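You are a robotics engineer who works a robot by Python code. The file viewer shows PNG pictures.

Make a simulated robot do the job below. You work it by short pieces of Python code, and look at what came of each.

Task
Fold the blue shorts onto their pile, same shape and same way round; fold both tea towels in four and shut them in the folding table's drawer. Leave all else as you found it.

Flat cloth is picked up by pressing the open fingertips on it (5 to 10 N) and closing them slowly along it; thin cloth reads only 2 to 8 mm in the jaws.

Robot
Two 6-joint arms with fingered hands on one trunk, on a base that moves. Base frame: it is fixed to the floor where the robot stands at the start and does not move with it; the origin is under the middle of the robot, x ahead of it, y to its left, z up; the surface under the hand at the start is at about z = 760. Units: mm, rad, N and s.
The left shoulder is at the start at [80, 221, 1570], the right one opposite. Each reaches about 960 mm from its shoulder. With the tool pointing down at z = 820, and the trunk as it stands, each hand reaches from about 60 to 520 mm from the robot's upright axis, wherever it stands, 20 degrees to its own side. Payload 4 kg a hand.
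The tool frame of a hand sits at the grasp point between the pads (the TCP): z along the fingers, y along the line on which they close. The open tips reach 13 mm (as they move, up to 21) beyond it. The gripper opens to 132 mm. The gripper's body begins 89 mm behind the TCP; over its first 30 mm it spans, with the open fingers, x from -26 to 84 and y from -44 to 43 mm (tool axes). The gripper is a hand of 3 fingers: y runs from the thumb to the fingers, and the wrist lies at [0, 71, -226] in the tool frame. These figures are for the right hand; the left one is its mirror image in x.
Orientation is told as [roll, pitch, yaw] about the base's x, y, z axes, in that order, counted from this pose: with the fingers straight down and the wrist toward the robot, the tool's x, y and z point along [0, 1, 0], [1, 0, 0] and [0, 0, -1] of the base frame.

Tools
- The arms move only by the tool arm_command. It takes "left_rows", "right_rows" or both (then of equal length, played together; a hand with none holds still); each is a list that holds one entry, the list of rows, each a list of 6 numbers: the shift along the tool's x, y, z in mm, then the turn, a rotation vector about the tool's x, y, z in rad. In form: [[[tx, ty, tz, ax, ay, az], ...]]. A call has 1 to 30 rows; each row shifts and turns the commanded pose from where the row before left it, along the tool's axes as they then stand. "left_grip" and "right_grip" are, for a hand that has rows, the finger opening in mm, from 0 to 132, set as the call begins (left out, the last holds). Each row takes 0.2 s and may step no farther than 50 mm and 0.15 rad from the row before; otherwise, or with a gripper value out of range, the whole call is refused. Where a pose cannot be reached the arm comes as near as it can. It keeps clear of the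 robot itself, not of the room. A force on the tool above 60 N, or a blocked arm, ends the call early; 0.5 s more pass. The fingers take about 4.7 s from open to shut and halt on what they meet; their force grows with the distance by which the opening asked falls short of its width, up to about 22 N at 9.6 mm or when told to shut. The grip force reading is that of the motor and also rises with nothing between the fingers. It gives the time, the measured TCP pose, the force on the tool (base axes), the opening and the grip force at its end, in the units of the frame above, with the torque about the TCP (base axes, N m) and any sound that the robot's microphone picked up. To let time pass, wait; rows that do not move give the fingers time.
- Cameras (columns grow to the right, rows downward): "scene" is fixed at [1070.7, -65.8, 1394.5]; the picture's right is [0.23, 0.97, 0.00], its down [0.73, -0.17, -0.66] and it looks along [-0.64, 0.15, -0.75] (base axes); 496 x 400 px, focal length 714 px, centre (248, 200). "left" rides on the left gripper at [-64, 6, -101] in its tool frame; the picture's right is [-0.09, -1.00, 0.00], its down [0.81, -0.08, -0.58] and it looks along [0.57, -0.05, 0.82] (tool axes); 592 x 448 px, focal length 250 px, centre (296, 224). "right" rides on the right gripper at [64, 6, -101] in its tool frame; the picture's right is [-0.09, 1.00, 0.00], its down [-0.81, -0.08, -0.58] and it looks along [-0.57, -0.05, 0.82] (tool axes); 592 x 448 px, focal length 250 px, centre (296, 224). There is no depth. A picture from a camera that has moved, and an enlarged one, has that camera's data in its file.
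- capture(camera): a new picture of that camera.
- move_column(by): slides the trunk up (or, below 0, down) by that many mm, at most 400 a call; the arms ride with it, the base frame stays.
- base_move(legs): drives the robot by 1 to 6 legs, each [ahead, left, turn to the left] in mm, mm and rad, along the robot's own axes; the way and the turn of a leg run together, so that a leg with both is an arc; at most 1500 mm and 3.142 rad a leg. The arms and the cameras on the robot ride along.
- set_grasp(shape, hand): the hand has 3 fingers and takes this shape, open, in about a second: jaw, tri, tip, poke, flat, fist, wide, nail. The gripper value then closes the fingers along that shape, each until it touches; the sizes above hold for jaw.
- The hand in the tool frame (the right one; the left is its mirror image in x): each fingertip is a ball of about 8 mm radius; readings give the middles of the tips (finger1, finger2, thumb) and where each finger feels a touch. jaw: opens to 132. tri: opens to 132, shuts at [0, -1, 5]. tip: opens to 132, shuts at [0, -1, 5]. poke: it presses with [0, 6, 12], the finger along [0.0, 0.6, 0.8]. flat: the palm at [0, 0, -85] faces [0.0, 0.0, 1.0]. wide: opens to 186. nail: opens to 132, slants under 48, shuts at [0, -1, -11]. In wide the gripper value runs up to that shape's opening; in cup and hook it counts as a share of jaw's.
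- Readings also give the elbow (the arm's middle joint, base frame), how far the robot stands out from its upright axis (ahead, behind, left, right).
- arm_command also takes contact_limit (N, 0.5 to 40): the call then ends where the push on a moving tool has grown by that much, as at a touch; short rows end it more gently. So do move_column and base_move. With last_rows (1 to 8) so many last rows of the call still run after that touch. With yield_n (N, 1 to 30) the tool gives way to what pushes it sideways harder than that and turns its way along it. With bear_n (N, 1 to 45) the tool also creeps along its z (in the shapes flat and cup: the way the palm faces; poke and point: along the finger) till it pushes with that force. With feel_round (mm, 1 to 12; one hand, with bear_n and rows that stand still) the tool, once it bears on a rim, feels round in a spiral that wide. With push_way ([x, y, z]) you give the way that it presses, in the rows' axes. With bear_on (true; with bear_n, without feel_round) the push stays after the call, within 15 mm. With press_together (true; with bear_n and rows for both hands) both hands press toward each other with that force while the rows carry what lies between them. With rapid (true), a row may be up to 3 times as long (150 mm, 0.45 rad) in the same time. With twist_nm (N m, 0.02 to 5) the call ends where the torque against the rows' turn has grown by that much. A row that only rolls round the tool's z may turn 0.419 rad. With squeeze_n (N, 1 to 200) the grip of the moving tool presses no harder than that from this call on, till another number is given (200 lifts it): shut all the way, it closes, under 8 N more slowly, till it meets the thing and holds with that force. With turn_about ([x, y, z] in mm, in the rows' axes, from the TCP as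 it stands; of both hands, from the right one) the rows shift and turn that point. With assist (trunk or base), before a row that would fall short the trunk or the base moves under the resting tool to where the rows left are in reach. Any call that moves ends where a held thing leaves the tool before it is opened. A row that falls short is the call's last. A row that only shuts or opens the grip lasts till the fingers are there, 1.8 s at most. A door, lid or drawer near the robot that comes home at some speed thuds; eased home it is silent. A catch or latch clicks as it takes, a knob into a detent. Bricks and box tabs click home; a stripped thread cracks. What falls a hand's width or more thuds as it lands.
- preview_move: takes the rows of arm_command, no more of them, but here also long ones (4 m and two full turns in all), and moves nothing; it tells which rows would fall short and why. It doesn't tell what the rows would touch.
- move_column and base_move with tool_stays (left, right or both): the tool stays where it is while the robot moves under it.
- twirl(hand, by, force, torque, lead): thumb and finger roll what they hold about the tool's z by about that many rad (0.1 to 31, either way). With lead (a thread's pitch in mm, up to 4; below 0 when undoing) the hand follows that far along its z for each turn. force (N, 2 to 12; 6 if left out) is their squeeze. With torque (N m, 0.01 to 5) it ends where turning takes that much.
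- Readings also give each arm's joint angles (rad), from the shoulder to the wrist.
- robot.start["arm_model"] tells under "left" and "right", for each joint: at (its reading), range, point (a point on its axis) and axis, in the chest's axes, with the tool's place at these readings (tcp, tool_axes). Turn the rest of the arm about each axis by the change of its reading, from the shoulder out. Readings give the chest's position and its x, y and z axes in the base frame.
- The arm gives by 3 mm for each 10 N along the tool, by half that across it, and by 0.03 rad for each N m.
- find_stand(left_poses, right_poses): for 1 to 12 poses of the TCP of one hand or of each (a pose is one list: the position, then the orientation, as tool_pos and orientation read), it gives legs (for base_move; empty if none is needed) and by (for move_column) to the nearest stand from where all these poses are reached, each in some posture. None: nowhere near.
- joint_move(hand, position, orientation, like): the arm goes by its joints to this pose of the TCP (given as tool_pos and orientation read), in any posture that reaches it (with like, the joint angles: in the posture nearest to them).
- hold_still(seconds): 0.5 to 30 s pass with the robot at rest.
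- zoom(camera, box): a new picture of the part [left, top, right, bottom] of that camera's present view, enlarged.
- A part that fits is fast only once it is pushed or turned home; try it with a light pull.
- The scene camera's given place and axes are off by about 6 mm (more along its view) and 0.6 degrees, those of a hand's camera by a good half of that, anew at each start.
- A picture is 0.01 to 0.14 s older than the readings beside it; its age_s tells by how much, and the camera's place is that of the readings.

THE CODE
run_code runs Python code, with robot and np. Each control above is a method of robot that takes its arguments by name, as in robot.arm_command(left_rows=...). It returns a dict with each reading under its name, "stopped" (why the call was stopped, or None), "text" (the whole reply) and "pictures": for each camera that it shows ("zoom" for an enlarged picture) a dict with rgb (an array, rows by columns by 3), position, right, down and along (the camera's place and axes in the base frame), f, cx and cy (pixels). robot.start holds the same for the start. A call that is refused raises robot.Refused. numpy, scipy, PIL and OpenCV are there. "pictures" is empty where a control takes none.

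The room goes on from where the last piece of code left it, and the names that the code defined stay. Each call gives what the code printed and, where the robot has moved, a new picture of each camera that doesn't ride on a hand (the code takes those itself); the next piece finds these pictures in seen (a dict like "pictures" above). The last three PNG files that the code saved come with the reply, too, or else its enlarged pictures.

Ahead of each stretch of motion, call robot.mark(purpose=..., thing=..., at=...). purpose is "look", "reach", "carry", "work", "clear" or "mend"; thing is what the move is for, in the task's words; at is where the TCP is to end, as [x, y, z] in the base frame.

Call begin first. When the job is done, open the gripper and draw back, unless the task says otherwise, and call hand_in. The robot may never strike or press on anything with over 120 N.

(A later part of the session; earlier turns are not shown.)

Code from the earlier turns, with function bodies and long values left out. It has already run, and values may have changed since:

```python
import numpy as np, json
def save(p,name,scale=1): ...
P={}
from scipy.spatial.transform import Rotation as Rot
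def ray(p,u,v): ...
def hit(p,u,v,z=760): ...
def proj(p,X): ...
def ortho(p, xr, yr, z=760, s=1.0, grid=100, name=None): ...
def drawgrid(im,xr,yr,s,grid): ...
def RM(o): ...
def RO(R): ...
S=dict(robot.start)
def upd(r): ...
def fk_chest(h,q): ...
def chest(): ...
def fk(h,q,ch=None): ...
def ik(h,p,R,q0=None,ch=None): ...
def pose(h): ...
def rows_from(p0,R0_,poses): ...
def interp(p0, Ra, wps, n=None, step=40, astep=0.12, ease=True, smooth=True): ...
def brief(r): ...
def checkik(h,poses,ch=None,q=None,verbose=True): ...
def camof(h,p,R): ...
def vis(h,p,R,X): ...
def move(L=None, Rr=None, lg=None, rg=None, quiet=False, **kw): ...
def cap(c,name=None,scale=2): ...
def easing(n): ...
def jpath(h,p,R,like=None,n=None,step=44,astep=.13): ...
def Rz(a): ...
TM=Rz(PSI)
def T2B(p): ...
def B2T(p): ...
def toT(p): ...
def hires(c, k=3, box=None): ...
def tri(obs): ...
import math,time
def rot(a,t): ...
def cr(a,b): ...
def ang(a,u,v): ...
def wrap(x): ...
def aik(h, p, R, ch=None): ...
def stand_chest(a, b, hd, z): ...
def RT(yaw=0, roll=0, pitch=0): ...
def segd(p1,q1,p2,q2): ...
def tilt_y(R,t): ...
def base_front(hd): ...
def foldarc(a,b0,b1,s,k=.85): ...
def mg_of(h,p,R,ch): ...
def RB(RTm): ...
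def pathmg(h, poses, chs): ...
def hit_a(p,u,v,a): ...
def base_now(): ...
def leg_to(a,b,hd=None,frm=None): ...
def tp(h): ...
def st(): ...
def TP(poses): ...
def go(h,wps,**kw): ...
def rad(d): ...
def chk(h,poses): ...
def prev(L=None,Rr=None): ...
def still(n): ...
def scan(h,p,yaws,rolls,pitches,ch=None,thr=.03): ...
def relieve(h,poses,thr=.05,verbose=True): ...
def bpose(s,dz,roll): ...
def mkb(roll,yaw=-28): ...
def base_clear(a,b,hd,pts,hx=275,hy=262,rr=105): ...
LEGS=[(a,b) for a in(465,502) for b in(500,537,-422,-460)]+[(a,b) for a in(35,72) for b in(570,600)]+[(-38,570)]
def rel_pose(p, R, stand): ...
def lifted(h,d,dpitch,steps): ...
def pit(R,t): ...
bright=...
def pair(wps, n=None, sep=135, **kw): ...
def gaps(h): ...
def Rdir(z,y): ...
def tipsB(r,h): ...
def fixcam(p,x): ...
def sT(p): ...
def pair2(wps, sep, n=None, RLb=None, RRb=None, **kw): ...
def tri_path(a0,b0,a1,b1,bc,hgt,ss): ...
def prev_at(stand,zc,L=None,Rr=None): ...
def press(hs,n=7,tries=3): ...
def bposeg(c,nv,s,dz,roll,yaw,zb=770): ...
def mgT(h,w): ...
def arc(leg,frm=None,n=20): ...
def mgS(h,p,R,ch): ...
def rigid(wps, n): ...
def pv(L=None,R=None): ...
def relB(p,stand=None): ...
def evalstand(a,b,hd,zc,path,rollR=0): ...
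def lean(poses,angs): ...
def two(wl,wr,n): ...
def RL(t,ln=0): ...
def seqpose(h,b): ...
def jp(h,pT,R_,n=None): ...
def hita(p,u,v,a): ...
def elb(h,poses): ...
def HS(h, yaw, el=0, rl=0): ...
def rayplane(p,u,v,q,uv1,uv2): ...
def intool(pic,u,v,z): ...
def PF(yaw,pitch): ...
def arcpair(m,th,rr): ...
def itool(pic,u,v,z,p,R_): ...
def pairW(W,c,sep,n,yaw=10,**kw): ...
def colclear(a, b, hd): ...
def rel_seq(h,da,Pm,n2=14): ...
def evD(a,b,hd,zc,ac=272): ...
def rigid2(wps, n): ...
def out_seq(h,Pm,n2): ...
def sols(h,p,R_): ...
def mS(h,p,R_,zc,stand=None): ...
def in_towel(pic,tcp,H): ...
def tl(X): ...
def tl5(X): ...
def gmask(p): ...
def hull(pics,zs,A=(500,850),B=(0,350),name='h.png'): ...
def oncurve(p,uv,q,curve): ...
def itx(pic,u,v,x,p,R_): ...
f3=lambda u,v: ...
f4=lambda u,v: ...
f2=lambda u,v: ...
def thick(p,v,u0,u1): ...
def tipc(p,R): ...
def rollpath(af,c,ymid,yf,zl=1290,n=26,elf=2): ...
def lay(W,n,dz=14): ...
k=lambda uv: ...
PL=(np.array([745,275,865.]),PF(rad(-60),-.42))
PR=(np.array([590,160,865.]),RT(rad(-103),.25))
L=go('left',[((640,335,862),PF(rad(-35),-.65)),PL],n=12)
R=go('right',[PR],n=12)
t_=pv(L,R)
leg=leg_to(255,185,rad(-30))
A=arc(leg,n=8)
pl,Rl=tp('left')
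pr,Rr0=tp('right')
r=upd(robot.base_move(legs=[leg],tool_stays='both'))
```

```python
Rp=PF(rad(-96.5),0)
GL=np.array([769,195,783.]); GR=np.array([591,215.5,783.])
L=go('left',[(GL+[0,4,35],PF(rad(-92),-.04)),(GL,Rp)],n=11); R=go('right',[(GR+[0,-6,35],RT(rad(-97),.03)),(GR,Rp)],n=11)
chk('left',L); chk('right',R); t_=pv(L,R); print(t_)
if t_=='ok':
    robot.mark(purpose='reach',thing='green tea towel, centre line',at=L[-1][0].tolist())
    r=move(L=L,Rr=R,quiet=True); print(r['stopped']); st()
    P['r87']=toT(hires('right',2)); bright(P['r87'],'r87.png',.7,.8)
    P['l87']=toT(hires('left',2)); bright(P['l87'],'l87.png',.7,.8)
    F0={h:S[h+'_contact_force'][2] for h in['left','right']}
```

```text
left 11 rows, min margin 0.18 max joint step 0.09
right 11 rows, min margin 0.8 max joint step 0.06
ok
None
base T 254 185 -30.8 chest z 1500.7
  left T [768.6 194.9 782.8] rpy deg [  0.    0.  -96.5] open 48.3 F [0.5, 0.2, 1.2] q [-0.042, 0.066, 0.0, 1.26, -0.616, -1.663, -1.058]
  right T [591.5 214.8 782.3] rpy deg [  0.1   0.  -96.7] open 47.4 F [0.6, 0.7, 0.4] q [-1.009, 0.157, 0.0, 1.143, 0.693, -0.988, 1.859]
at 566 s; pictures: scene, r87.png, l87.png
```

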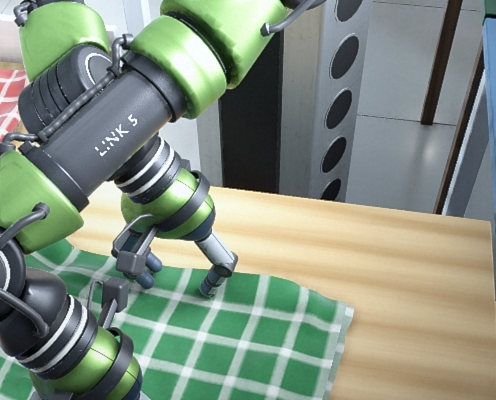

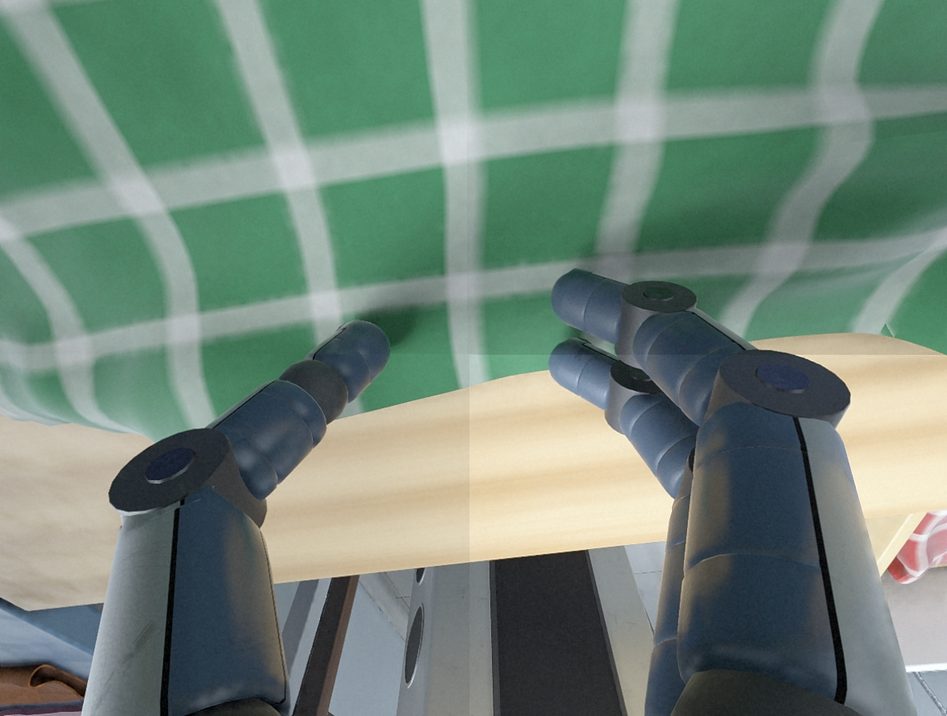

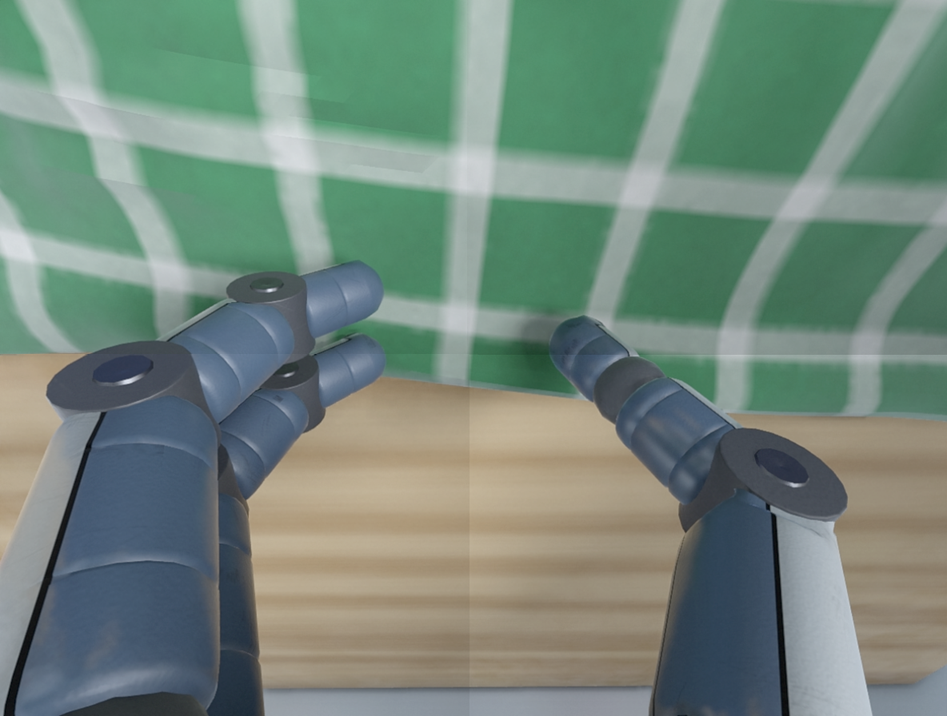

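```python
robot.mark(purpose='work',thing='green tea towel, pinch',at=T2B(np.array([769,195,775.])).tolist())
press(['left','right'],7); st()
r=upd(robot.arm_command(left_rows=still(11),right_rows=still(11),left_grip=0,right_grip=0,bear_n=7)); print(r['stopped']); st(); print(gaps('left'),gaps('right'))
P['r88']=toT(hires('right',2)); bright(P['r88'],'r88.png',.7,.8)
P['l88']=toT(hires('left',2)); bright(P['l88'],'l88.png',.7,.8)
```

```text
base T 254 185 -30.8 chest z 1500.8
  left T [768.3 194.3 775.4] rpy deg [  0.   -0.3 -96.5] open 48.1 F [-1.8, 0.7, 8.6] q [-0.04, 0.077, 0.0, 1.223, -0.611, -1.639, -1.044]
  right T [591.6 215.1 776.3] rpy deg [  0.2  -0.1 -96.8] open 47.9 F [-1.0, 1.9, 8.3] q [-1.009, 0.169, 0.0, 1.107, 0.7, -0.967, 1.845]
None
base T 254 185 -30.8 chest z 1500.7
  left T [768.6 194.5 774.6] rpy deg [  0.    0.1 -96.5] open 0.0 F [0.5, 1.3, 6.9] q [-0.042, 0.079, 0.0, 1.216, -0.616, -1.641, -1.04]
  right T [591.8 214.5 775.6] rpy deg [  0.1   0.1 -96.7] open 7.0 F [-1.0, 1.2, 6.8] q [-1.005, 0.169, 0.0, 1.105, 0.707, -0.969, 1.836]
[1.4, 1.4] [8.1, 6.7]
at 574 s; pictures: scene, r88.png, l88.png
```

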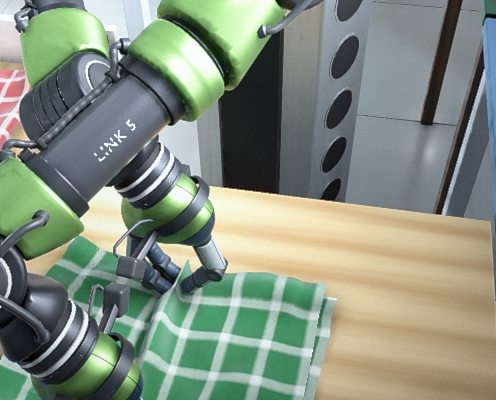

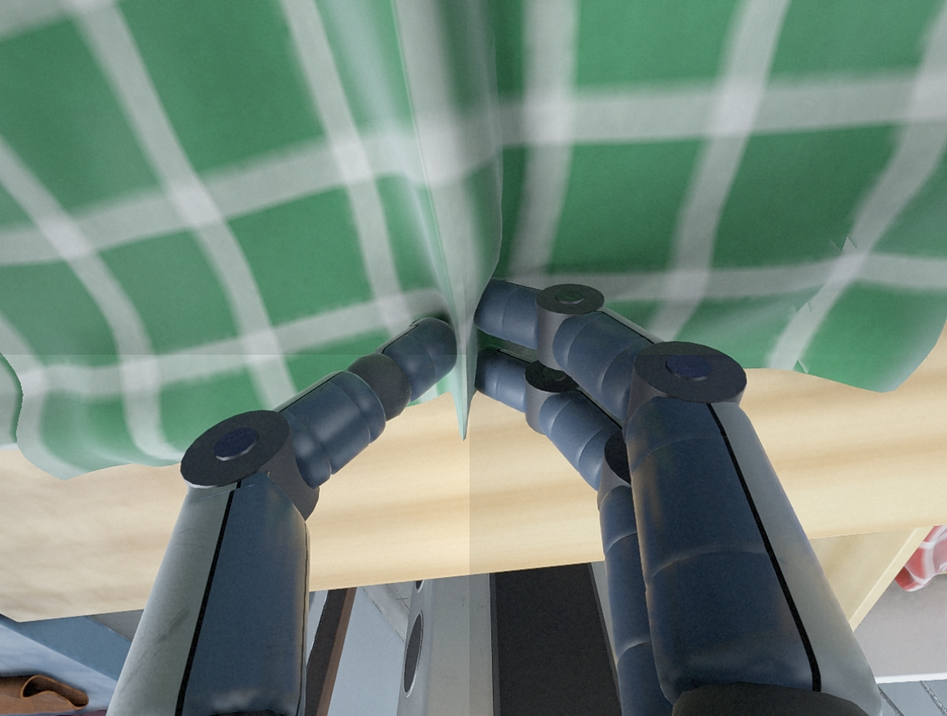

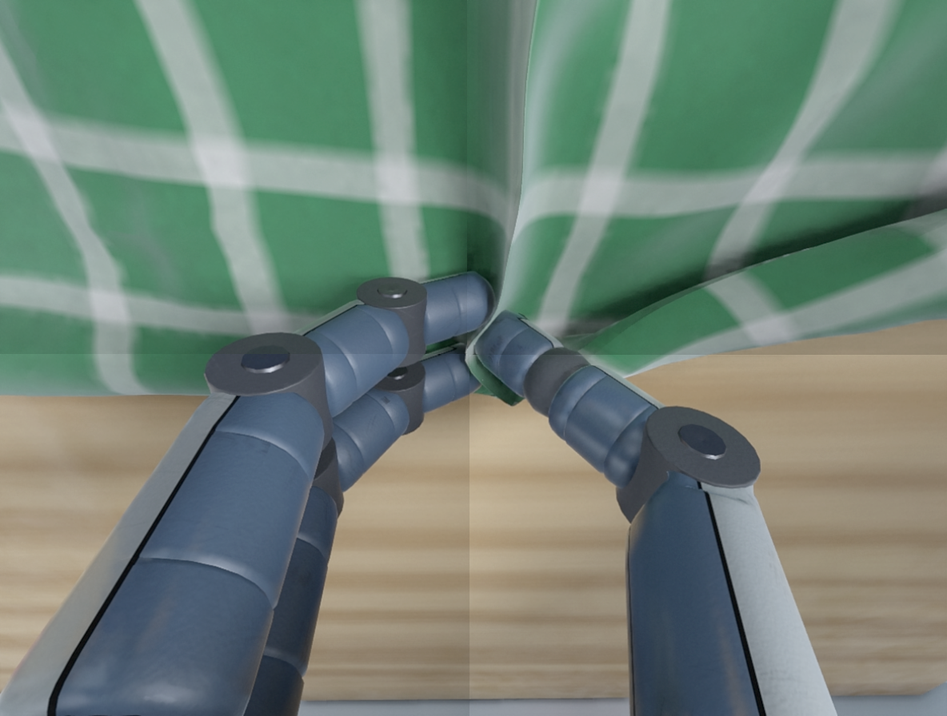

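```python
z=toT(hires('left',2,box=[240,130,400,290])); bright(z,'z1.png',.6,1.2)
print(S['left_grip_force'] if 'left_grip_force' in S else [k for k in S if 'left' in k], S.get('right_grip_force'))
```

```text
['left_tool_pos', 'left_orientation', 'left_contact_force', 'left_wrist_torque', 'left_opening', 'left_gripper_force', 'left_shape', 'left_fingertips', 'left_joint angles', 'left_elbow', 'trunk travel left (down, up)', "left joints allow a turn about the tool's z of", 'left_mean force'] None
at 574 s; pictures: z1.png
```

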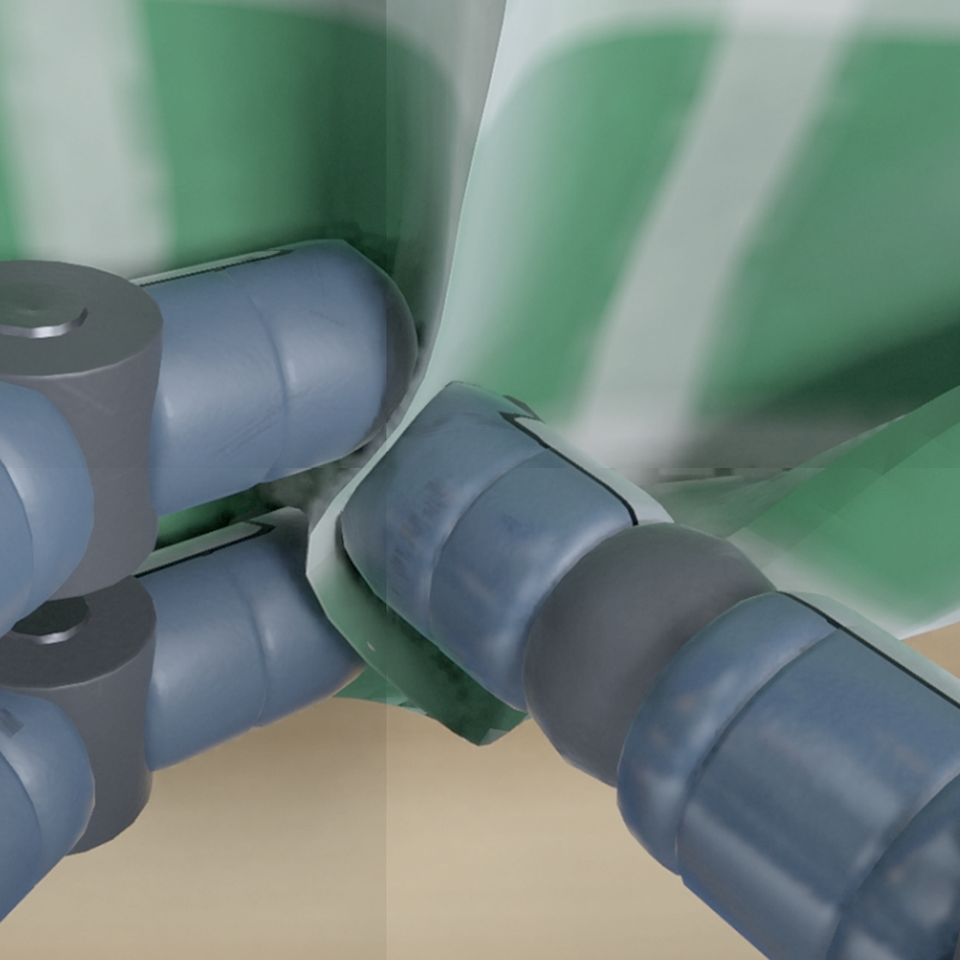

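```python
L,R=rigid2([(680,204,845,rad(-87),-.25,179)],8); chk('left',L); chk('right',R); t_=pv(L,R); print(t_)
if t_=='ok':
    robot.mark(purpose='work',thing='green tea towel, second fold',at=L[-1][0].tolist())
    r=move(L=L,Rr=R,quiet=True); print(r['stopped']); st(); print(gaps('left'),gaps('right'))
    P['r89']=toT(hires('right',2)); bright(P['r89'],'r89.png',.7,.8)
    P['l89']=toT(hires('left',2)); bright(P['l89'],'l89.png',.7,.8)
    P['s89']=sT(hires('scene',2)); bright(P['s89'],'s89.png',.6,1)
```

```text
left 8 rows, min margin 0.26 max joint step 0.06
right 8 rows, min margin 0.7 max joint step 0.05
ok
None
base T 254 185 -30.8 chest z 1500.7
  left T [768.9 208.6 840.9] rpy deg [  0.  -14.2 -87.4] open 0.0 F [-0.4, -1.1, -0.1] q [0.136, -0.051, 0.0, 1.597, -0.41, -1.735, -1.157]
  right T [590.8 200.4 833.3] rpy deg [  0.1 -12.5 -88.4] open 6.3 F [0.0, 0.5, -1.3] q [-1.072, 0.175, 0.0, 1.306, 0.436, -1.258, 1.99]
[2.2, 0.4] [7.2, 6.2]
at 576 s; pictures: scene, r89.png, l89.png, s89.png
```

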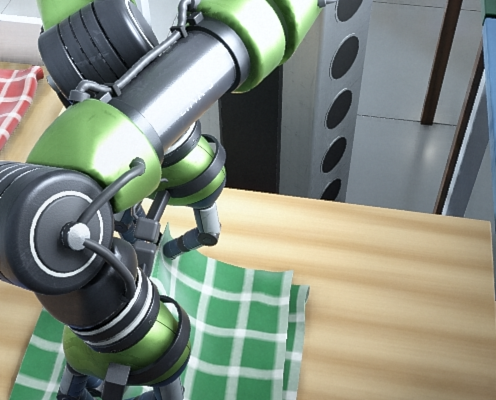

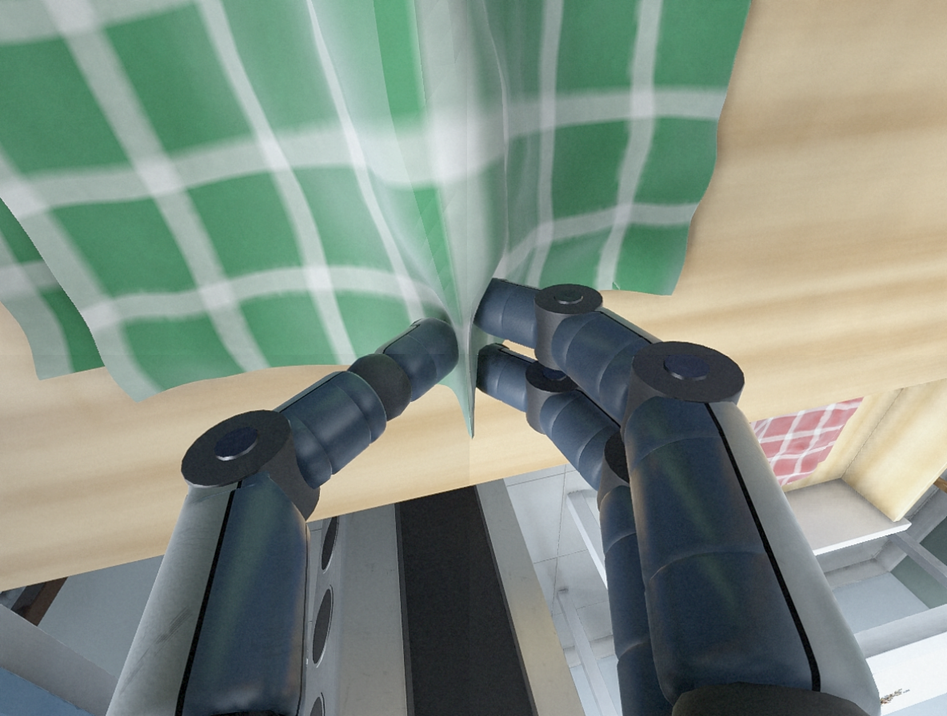

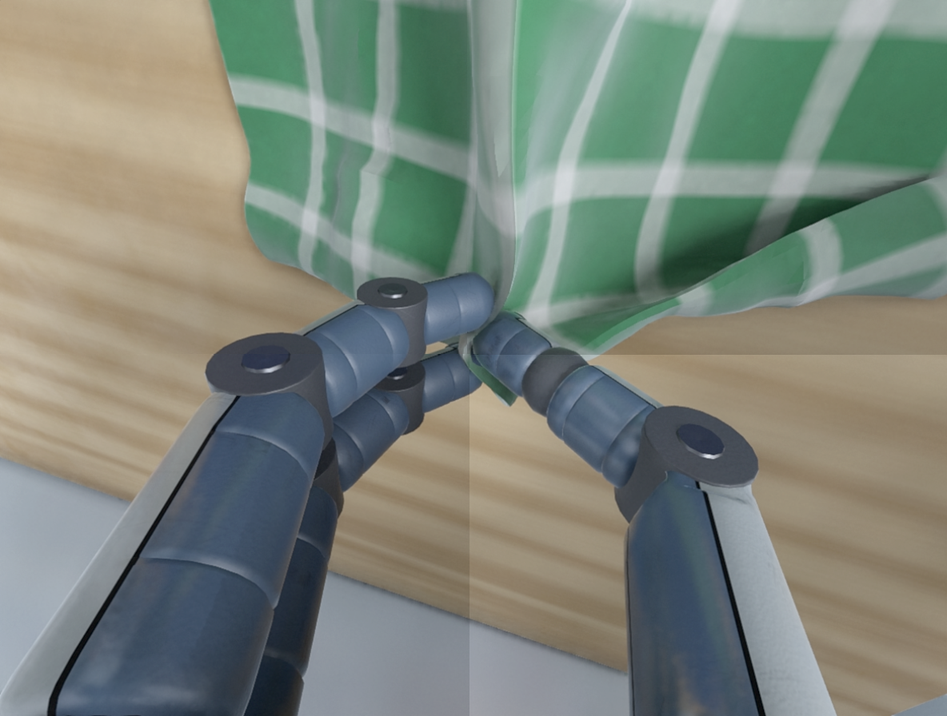

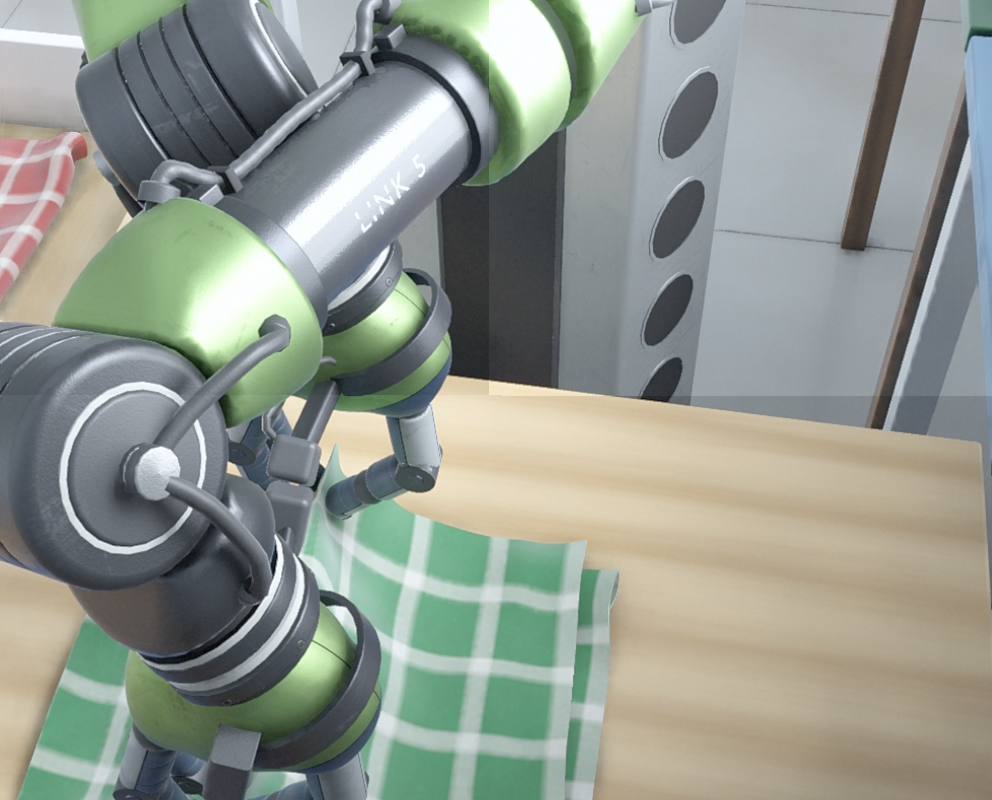

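```python
print(r['text'])
print(B2T(L[-1][0]),B2T(R[-1][0]))
```

```text
clock: 575.9
left_tool_pos: [787.3, -122.2, 840.9]
left_orientation: [0.0, -0.248, -1.944]
left_contact_force: [-0.4, -1.1, -0.1]
left_wrist_torque: [0.17, -0.05, -0.02]
left_opening: 0.0
left_gripper_force: 22.2
left_shape: jaw
left_fingertips: [[-12.5, 1.6, 4.0], [12.1, 1.3, 4.4], [0.9, -10.6, 2.8]]
left_joint angles: [0.136, -0.051, 0.0, 1.597, -0.41, -1.735, -1.157]
left_elbow: [548.0, 115.0, 1124.0]
right_tool_pos: [621.2, -57.2, 833.3]
right_orientation: [0.002, -0.218, -1.962]
right_contact_force: [0.0, 0.5, -1.3]
right_wrist_torque: [-0.11, -0.04, -0.01]
right_opening: 6.3
right_gripper_force: 21.9
right_shape: jaw
right_fingertips: [[12.0, 8.0, 3.6], [-12.2, 5.8, 5.4], [0.5, -12.1, 1.8]]
right_joint angles: [-1.072, 0.175, 0.0, 1.306, 0.436, -1.258, 1.99]
right_elbow: [276.0, -115.0, 1138.0]
left joints allow a turn about the tool's z of: [0.0, -0.524]
right joints allow a turn about the tool's z of: [0.698, 0.0]
trunk travel left (down, up): [-753.0, 87.0]
robot x, y, heading: [307.4, 65.6, -0.957]
stands out: [490.0, 290.0, 360.0, 320.0]
chest position: [310.7, 65.3, 1500.7]
chest axes: [[0.5783, -0.8158, -0.0014], [0.8158, 0.5783, -0.001], [0.0016, -0.0006, 1.0]]
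[769.37734336 208.68406808 845.        ] [590.62265664 199.31593192 845.        ]
at 576 s; pictures: none, as the robot has not moved
```

```python
r=upd(robot.hold_still(seconds=.5)); st()
P['s90']=sT(hires('scene',2,box=[90,180,210,300])); bright(P['s90'],'s90.png',.6,1.3)
W2=[(680,204,945,rad(-72),-.65,180),(675,200,1005,rad(-58),-.85,180)]
```

```text
base T 254 185 -30.8 chest z 1500.7
  left T [769.2 208.8 841.1] rpy deg [  0.  -14.2 -87.5] open 0.0 F [-0.2, -1.3, 0.0] q [0.138, -0.051, 0.0, 1.597, -0.41, -1.735, -1.157]
  right T [590.8 200.4 833.1] rpy deg [  0.1 -12.5 -88.4] open 6.3 F [-0.2, 0.2, -1.4] q [-1.072, 0.176, 0.0, 1.304, 0.436, -1.258, 1.99]
at 576 s; pictures: scene, s90.png
```

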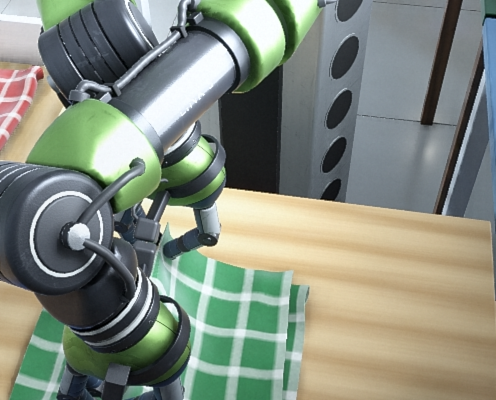

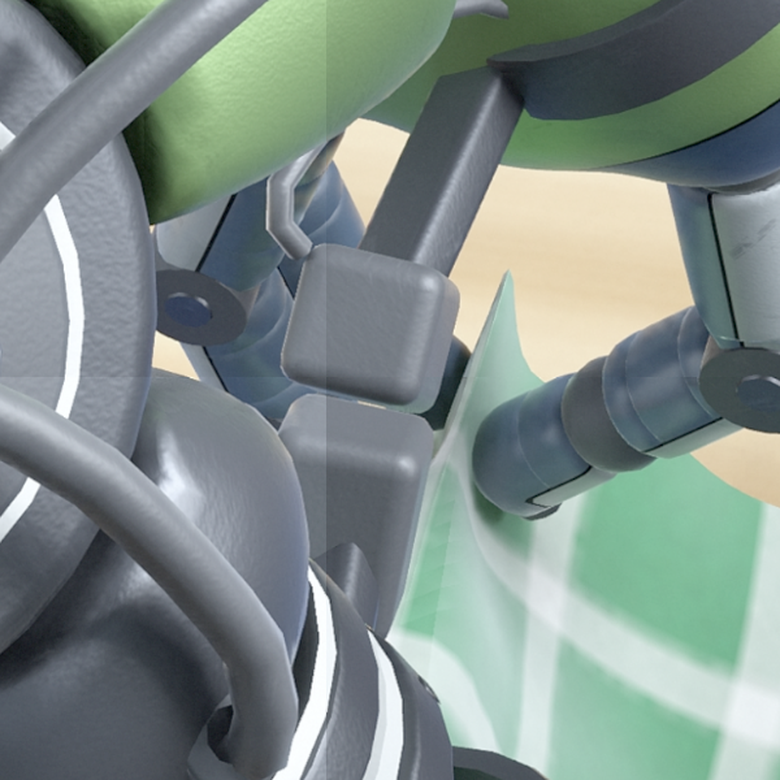

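```python
def leanB(L,R,a0_,a1_,k=4):
    n=len(L); an=[a0_+(a1_-a0_)*min(1,(i+1)/k) for i in range(n)]
    return lean(L,[-x for x in an]),lean(R,an)
L,R=rigid2([(680,204,945,rad(-72),-.65,180),(675,200,1005,rad(-58),-.85,180)],14); L,R=leanB(L,R,0,.09)
chk('left',L); chk('right',R); t_=pv(L,R); print(t_,[tuple(map(int,e)) for e in elb('right',R[::3])])
if t_=='ok':
    robot.mark(purpose='work',thing='green tea towel, second fold',at=L[-1][0].tolist())
    r=move(L=L,Rr=R,quiet=True); print(r['stopped']); st(); print(gaps('left'),gaps('right'),B2T(L[-1][0]).round(),B2T(R[-1][0]).round())
    P['r91']=toT(hires('right',2)); bright(P['r91'],'r91.png',.7,.8)
    P['l91']=toT(hires('left',2)); bright(P['l91'],'l91.png',.7,.8)
    P['s91']=sT(hires('scene',2)); bright(P['s91'],'s91.png',.6,1)
```

```text
left 14 rows, min margin 0.1 max joint step 0.05
right 14 rows, min margin 0.16 max joint step 0.06
right hand would fall short: row 1 (row 1: the arm would meet the other arm; short by 7.0 mm and 0.035 rad; no clear posture reaches the last pose fro [(126, -125), (117, -128), (114, -121), (109, -122), (103, -134)]
at 576 s; pictures: scene
```

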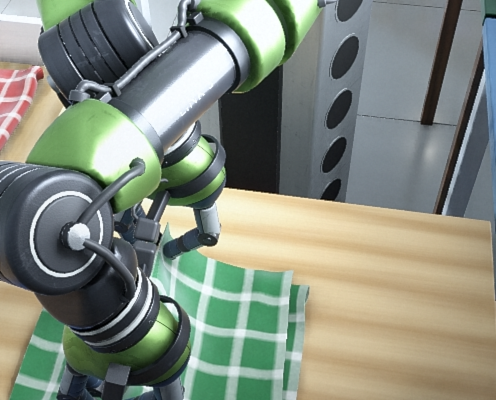

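```python
def pvf(L,R):
    return robot.preview_move(left_rows=[rows_from(*pose('left'),L)],right_rows=[rows_from(*pose('right'),R)])['text']
L0,R0_=rigid2([(680,204,945,rad(-72),-.65,180),(675,200,1005,rad(-58),-.85,180)],14)
for an in(.09,.13):
    pl,Rl=pose('left'); pr,Rr0=pose('right')
    L=lean([(pl,Rl)],[-an*.6])+lean(L0,[-an]*14); R=lean([(pr,Rr0)],[an*.6])+lean(R0_,[an]*14)
    print(an,pvf(L,R)[:700])
```

```text
0.09 right hand would fall short: row 4 (row 4: the arm would meet the other arm; short by 10.0 mm and 0.035 rad; no clear posture reaches the last pose from here; it does with the base 71.0 mm ahead and 71.0 to the left; it does with the tool turned by [0.401, -0.157, 0.297] rad about the base axes; with assist the robot looks for a place from which the rows are in reach)
left fingertips at the last pose, as now bent (base frame): [[775.0, -84.0, 1004.0], [799.0, -83.0, 1002.0], [786.0, -76.0, 995.0]]
right fingertips at the last pose, as now bent (base frame): [[622.0, -110.0, 1009.0], [599.0, -114.0, 1005.0], [608.0, -98.0, 995.0]]
0.13 right hand would fall short: row 4, 5 (row 4: the arm would meet the other arm; short by 11.0 mm and 0.052 rad; no clear posture reaches the last pose from here; it does with the base 71.0 mm ahead and 71.0 to the left; it does with the tool turned by [0.506, 0.122, 0.052] rad about the base axes; with assist the robot looks for a place from which the rows are in reach)
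left fingertips at the last pose, as now bent (base frame): [[774.0, -84.0, 1004.0], [798.0, -83.0, 1002.0], [785.0, -75.0, 996.0]]
right fingertips at the last pose, as now bent (base frame): [[622.0, -110.0, 1009.0], [599.0, -115.0, 1005.0], [608.0, -98.0, 995.0]]
at 576 s; pictures: scene
```

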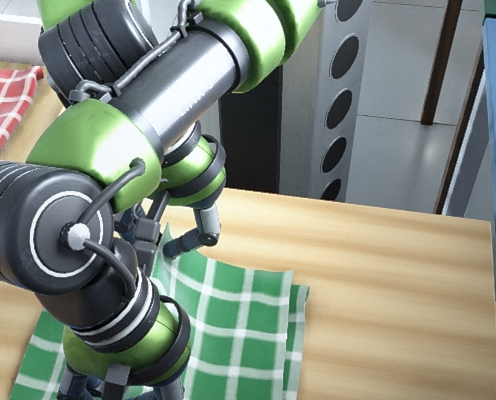

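```python
for W in([(680,202,875,rad(-76),-.3,180),(680,200,945,rad(-65),-.58,180),(678,198,1005,rad(-56),-.82,180)],
         [(680,198,870,rad(-76),-.26,180),(680,192,945,rad(-63),-.55,180),(678,190,1005,rad(-55),-.82,180)]):
  for an in(0,.04):
    L,R=rigid2(W,15); L,R=leanB(L,R,0,an,k=3); chk('left',L); chk('right',R); print(an,pv(L,R))
```

```text
left 15 rows, min margin 0.12 max joint step 0.06
right 15 rows, min margin 0.1 max joint step 0.06
0 right hand would fall short: row 1 (row 1: the arm would meet the other arm; short by 7.0 mm and 0.052 rad; no clear posture reaches the last pose fro
left 15 rows, min margin 0.1 max joint step 0.06
right 15 rows, min margin 0.12 max joint step 0.06
0.04 right hand would fall short: row 1 (row 1: the arm would meet the other arm; short by 5.0 mm and 0.035 rad; no clear posture reaches the last pose fro
left 15 rows, min margin 0.08 max joint step 0.07
right 15 rows, min margin 0.1 max joint step 0.07
0 right hand would fall short: row 1 (row 1: the arm would meet the other arm; short by 7.0 mm and 0.052 rad; no clear posture reaches the last pose fro
left 15 rows, min margin 0.06 max joint step 0.07
right 15 rows, min margin 0.12 max joint step 0.07
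0.04 right hand would fall short: row 1 (row 1: the arm would meet the other arm; short by 5.0 mm and 0.035 rad; no clear posture reaches the last pose fro
at 576 s; pictures: scene
```

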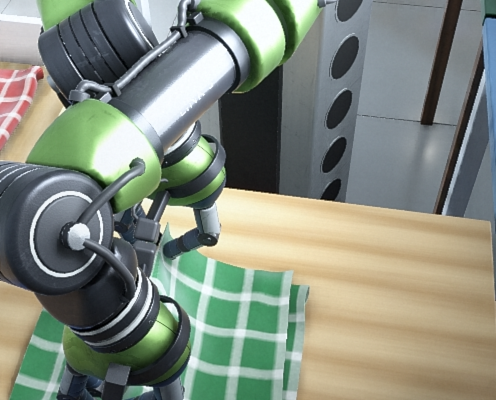

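```python
def fade(L,R,k=8):
    pl,Rl=tp('left'); pr,Rr_=tp('right'); c=(pl+pr)/2; d=pl-pr
    yaw=math.atan2(-d[0],d[1]); zt=Rz(-yaw)@Rl[:,2]; pt=-math.atan2(zt[0],-zt[2]); e=Rz(yaw)@np.array([0,np.linalg.norm(d[:2])/2,0]); Q=PF(yaw,pt)
    out=[]
    for X,p,R_,p0 in[(L,pl,Rl,c+e),(R,pr,Rr_,c-e)]:
        dp=TM@(p-p0); dr=Rot.from_matrix(Q.T@R_).as_rotvec()
        w=[float(np.clip(1-(i-1)/k,0,1)) for i in range(len(X))]
        out.append([(x[0]+dp*wi,x[1]@Rot.from_rotvec(dr*wi).as_matrix()) for x,wi in zip(X,w)])
    return out
W=[(680,203,875,rad(-77),-.3,180),(682,202,945,rad(-66),-.6,180),(684,200,1005,rad(-57),-.85,180)]
L,R=rigid2(W,15); L,R=fade(L,R); L,R=leanB(L,R,0,.04,k=2); chk('left',L); chk('right',R); t_=pv(L,R); print(t_)
if t_=='ok':
    robot.mark(purpose='work',thing='green tea towel, second fold',at=L[-1][0].tolist())
    r=move(L=L,Rr=R,quiet=True); print(r['stopped']); st(); print(gaps('left'),gaps('right'),B2T(L[-1][0]).round(),B2T(R[-1][0]).round())
    P['r91']=toT(hires('right',2)); bright(P['r91'],'r91.png',.7,.8)
    P['l91']=toT(hires('left',2)); bright(P['l91'],'l91.png',.7,.8)
    P['s91']=sT(hires('scene',2)); bright(P['s91'],'s91.png',.6,1)
```

```text
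left 15 rows, min margin 0.1 max joint step 0.06
right 15 rows, min margin 0.13 max joint step 0.06
ok
None
base T 254 185 -30.8 chest z 1500.7
  left T [ 759.2  248.6 1004.9] rpy deg [ -2.4 -48.8 -56.9] open 0.0 F [0.7, -2.3, 1.1] q [0.616, -0.295, 0.0, 2.199, 0.155, -1.855, -1.054]
  right T [ 608.4  151.2 1004.7] rpy deg [  2.2 -48.7 -57. ] open 6.1 F [-1.0, -0.8, -1.0] q [-1.276, 0.166, 0.0, 1.721, -0.162, -1.876, 1.658]
[2.2, 0.4] [8.1, 5.4] [ 759.  249. 1005.] [ 609.  151. 1005.]
at 580 s; pictures: scene, r91.png, l91.png, s91.png
```

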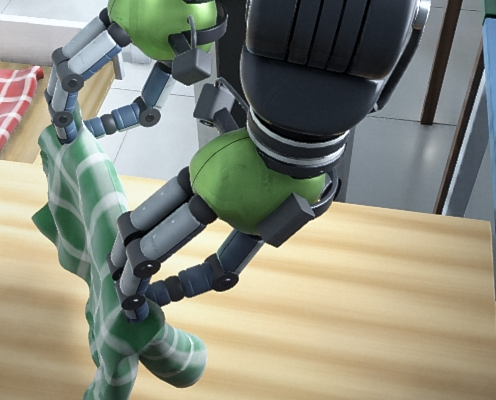

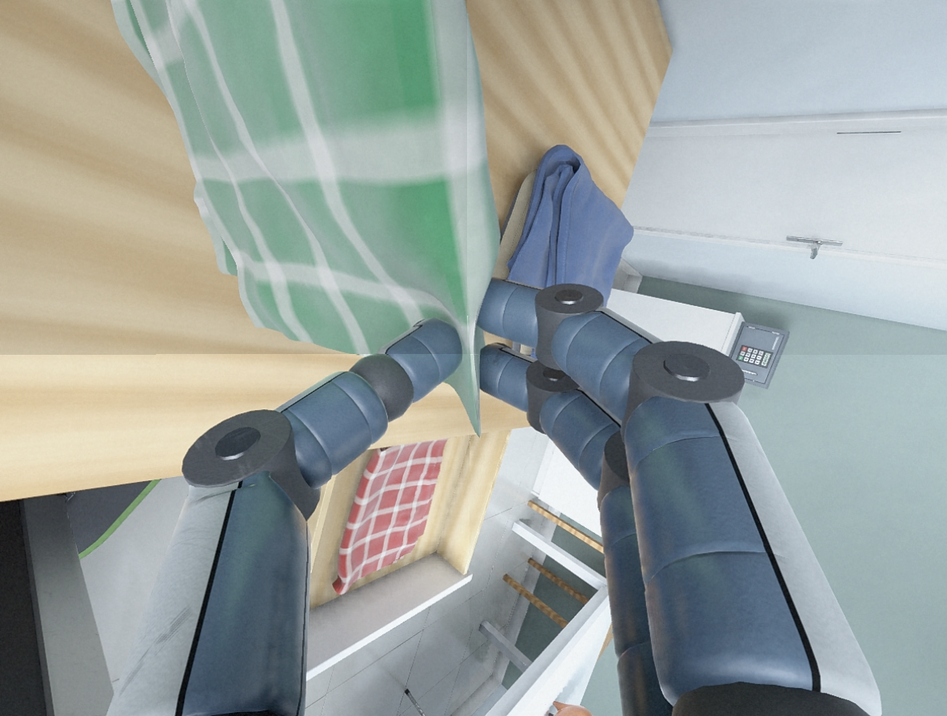

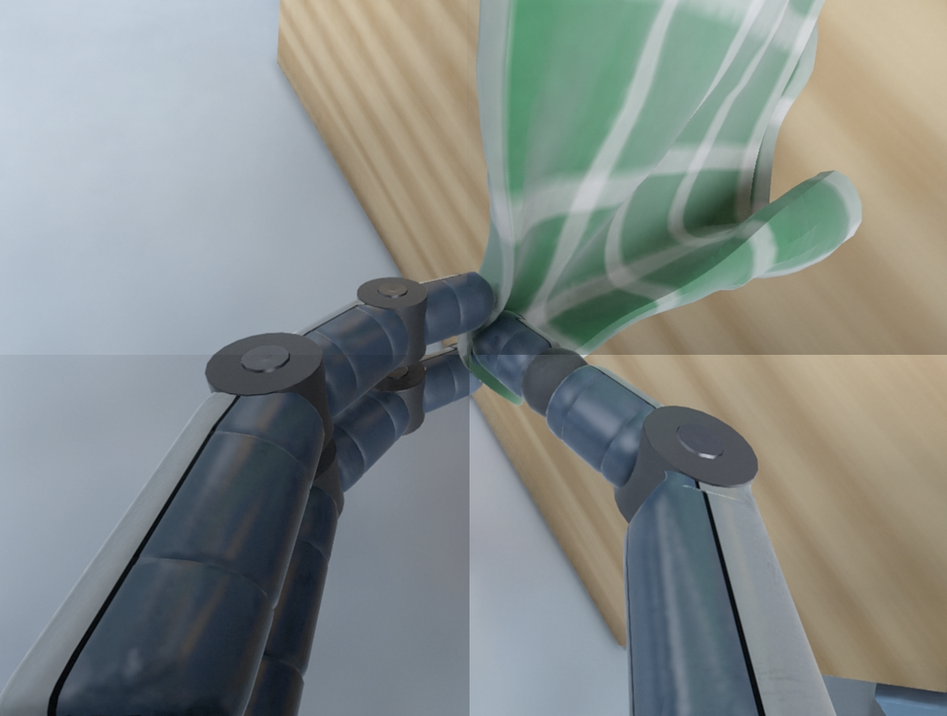

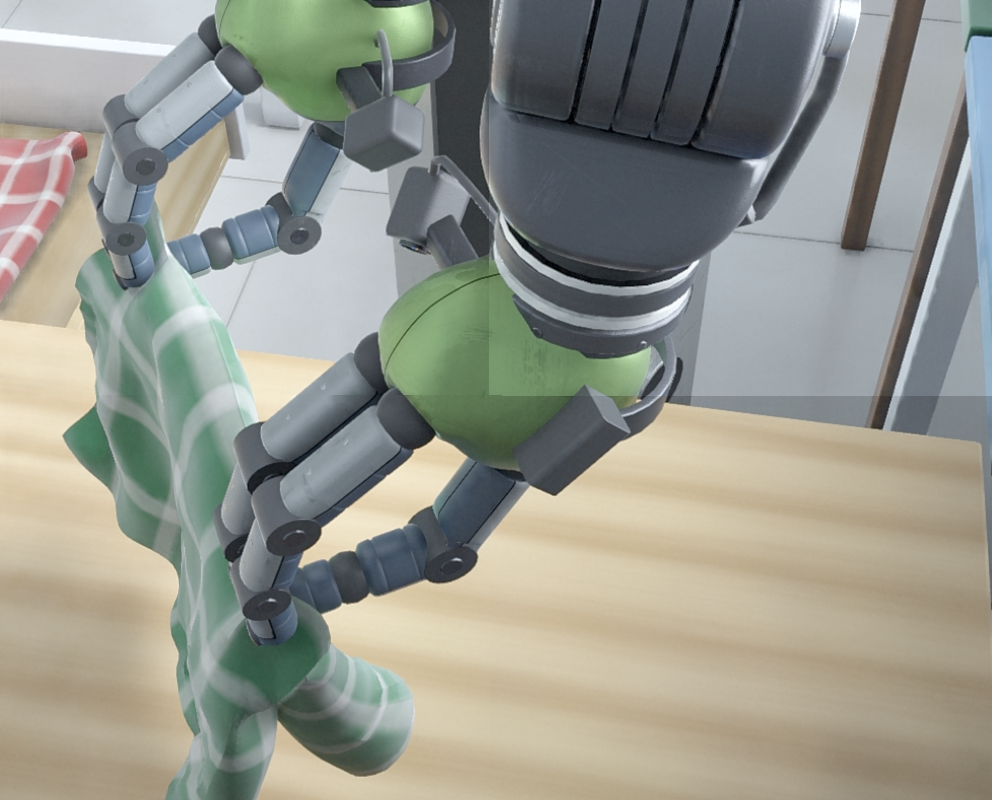

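```python
k=lambda uv:(uv[0]/.8,uv[1]/.8)
for nm,a_,b_ in[('tip',(412,705),(861,205)),('tip2',(365,775),(850,240)),('tip3',(400,675),(835,170))]:
    print(nm,tri([(P['s91'],*a_),(P['l91'],*k(b_))]))
for uv in[(750,232),(770,140),(815,55),(822,0),(835,170),(861,205)]: print(uv,[hit(P['l91'],*k(uv),z).round().tolist() for z in(830,850,870)])
for uv in[(112,0),(195,185),(220,272),(252,322)]: print('r',uv,[hit(P['r91'],*k(uv),z).round().tolist() for z in(830,850)])
z=toT(hires('left',2,box=[380,20,570,240])); bright(z,'z1.png',.7,1)
```

```text
tip (array([698.00122807, 271.27781555, 832.11750443]), [1.5, 1.5])
tip2 (array([717.45203858, 267.69260576, 804.93930676]), [13.6, 13.6])
tip3 (array([693.79905241, 260.07492081, 849.16285627]), [7.2, 7.2])
(750, 232) [[736.0, 251.0, 830.0], [730.0, 253.0, 850.0], [725.0, 255.0, 870.0]]
(770, 140) [[706.0, 221.0, 830.0], [703.0, 226.0, 850.0], [700.0, 230.0, 870.0]]
(815, 55) [[678.0, 206.0, 830.0], [677.0, 212.0, 850.0], [676.0, 218.0, 870.0]]
(822, 0) [[666.0, 191.0, 830.0], [666.0, 198.0, 850.0], [666.0, 205.0, 870.0]]
(835, 170) [[697.0, 251.0, 830.0], [695.0, 253.0, 850.0], [692.0, 255.0, 870.0]]
(861, 205) [[699.0, 270.0, 830.0], [696.0, 270.0, 850.0], [694.0, 271.0, 870.0]]
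r (112, 0) [[694.0, 215.0, 830.0], [688.0, 218.0, 850.0]]
r (195, 185) [[636.0, 177.0, 830.0], [634.0, 182.0, 850.0]]
r (220, 272) [[596.0, 158.0, 830.0], [598.0, 165.0, 850.0]]
r (252, 322) [[571.0, 136.0, 830.0], [574.0, 145.0, 850.0]]
at 580 s; pictures: z1.png
```

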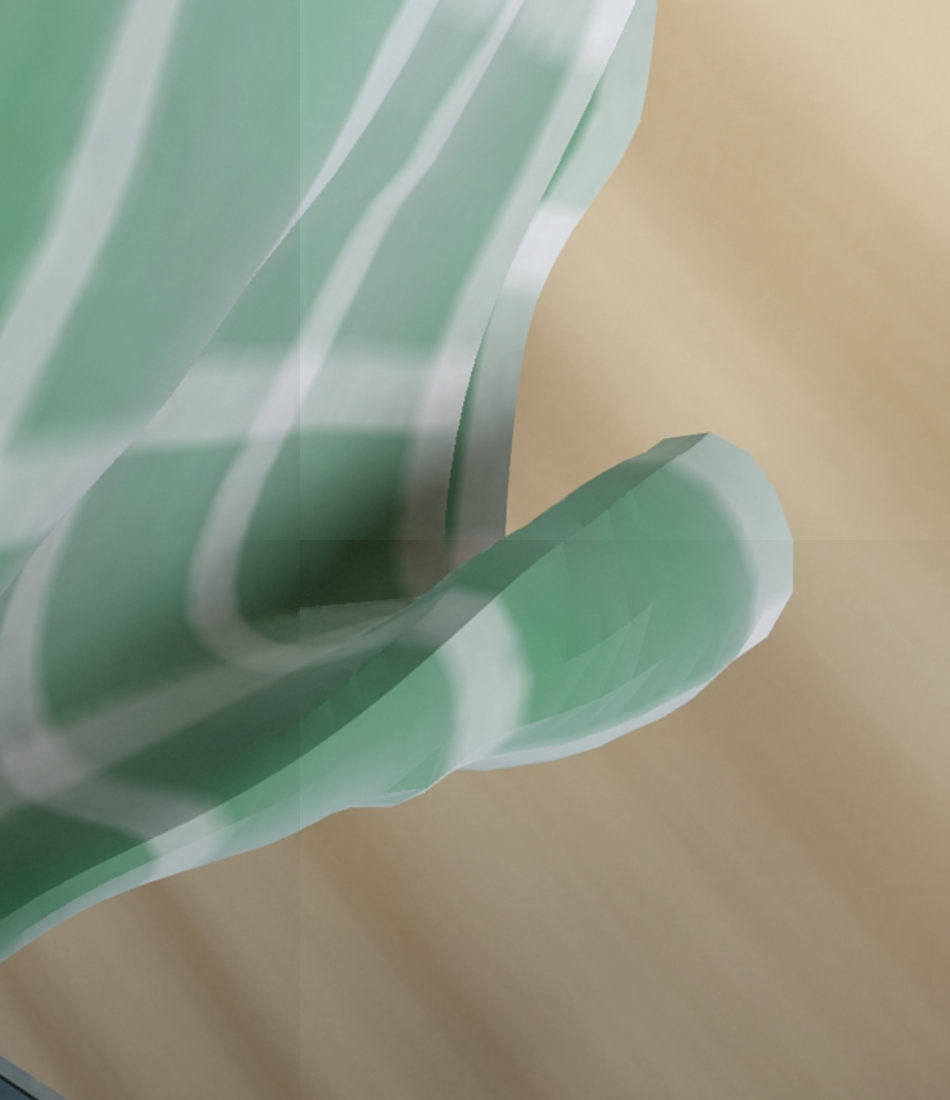

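```python
leg=leg_to(220,170,rad(-62)); A=arc(leg,n=8); print([(round(base_clear(*s_,LEGS)),round(colclear(*s_))) for s_ in A])
pl,_=tp('left'); pr,_=tp('right'); a0,b0,h0=base_now()
endp=[np.array([220,170,0])+Rz(rad(-62)-h0)@(p-np.array([a0,b0,0])) for p in(pl,pr)]; print([e.round() for e in endp])
robot.mark(purpose='carry',thing='green tea towel, to the drawer',at=T2B(endp[0]).tolist())
r=upd(robot.base_move(legs=[leg])); print(r['stopped']); st(); print(gaps('left'),gaps('right'))
P['l92']=toT(hires('left',2)); bright(P['l92'],'l92.png',.7,.8)
P['r92']=toT(hires('right',2)); bright(P['r92'],'r92.png',.7,.8)
```

```text
[(96, 118), (102, 124), (109, 129), (117, 136), (126, 142), (125, 142), (121, 138), (116, 135), (109, 132)]
[array([ 685.,  -37., 1005.]), array([ 506.,  -42., 1005.])]
None
base T 220 170 -61.4 chest z 1500.7
  left T [ 686.6  -33.4 1004.6] rpy deg [ -2.4 -48.8 -87.6] open 0.0 F [-1.1, -2.3, 1.5] q [0.616, -0.295, 0.0, 2.199, 0.155, -1.855, -1.054]
  right T [ 507.   -39.8 1004.4] rpy deg [  2.  -48.7 -87.6] open 6.1 F [-2.0, -0.4, -0.4] q [-1.276, 0.166, 0.0, 1.719, -0.162, -1.878, 1.658]
[2.2, 0.4] [8.1, 5.4]
at 583 s; pictures: scene, l92.png, r92.png
```

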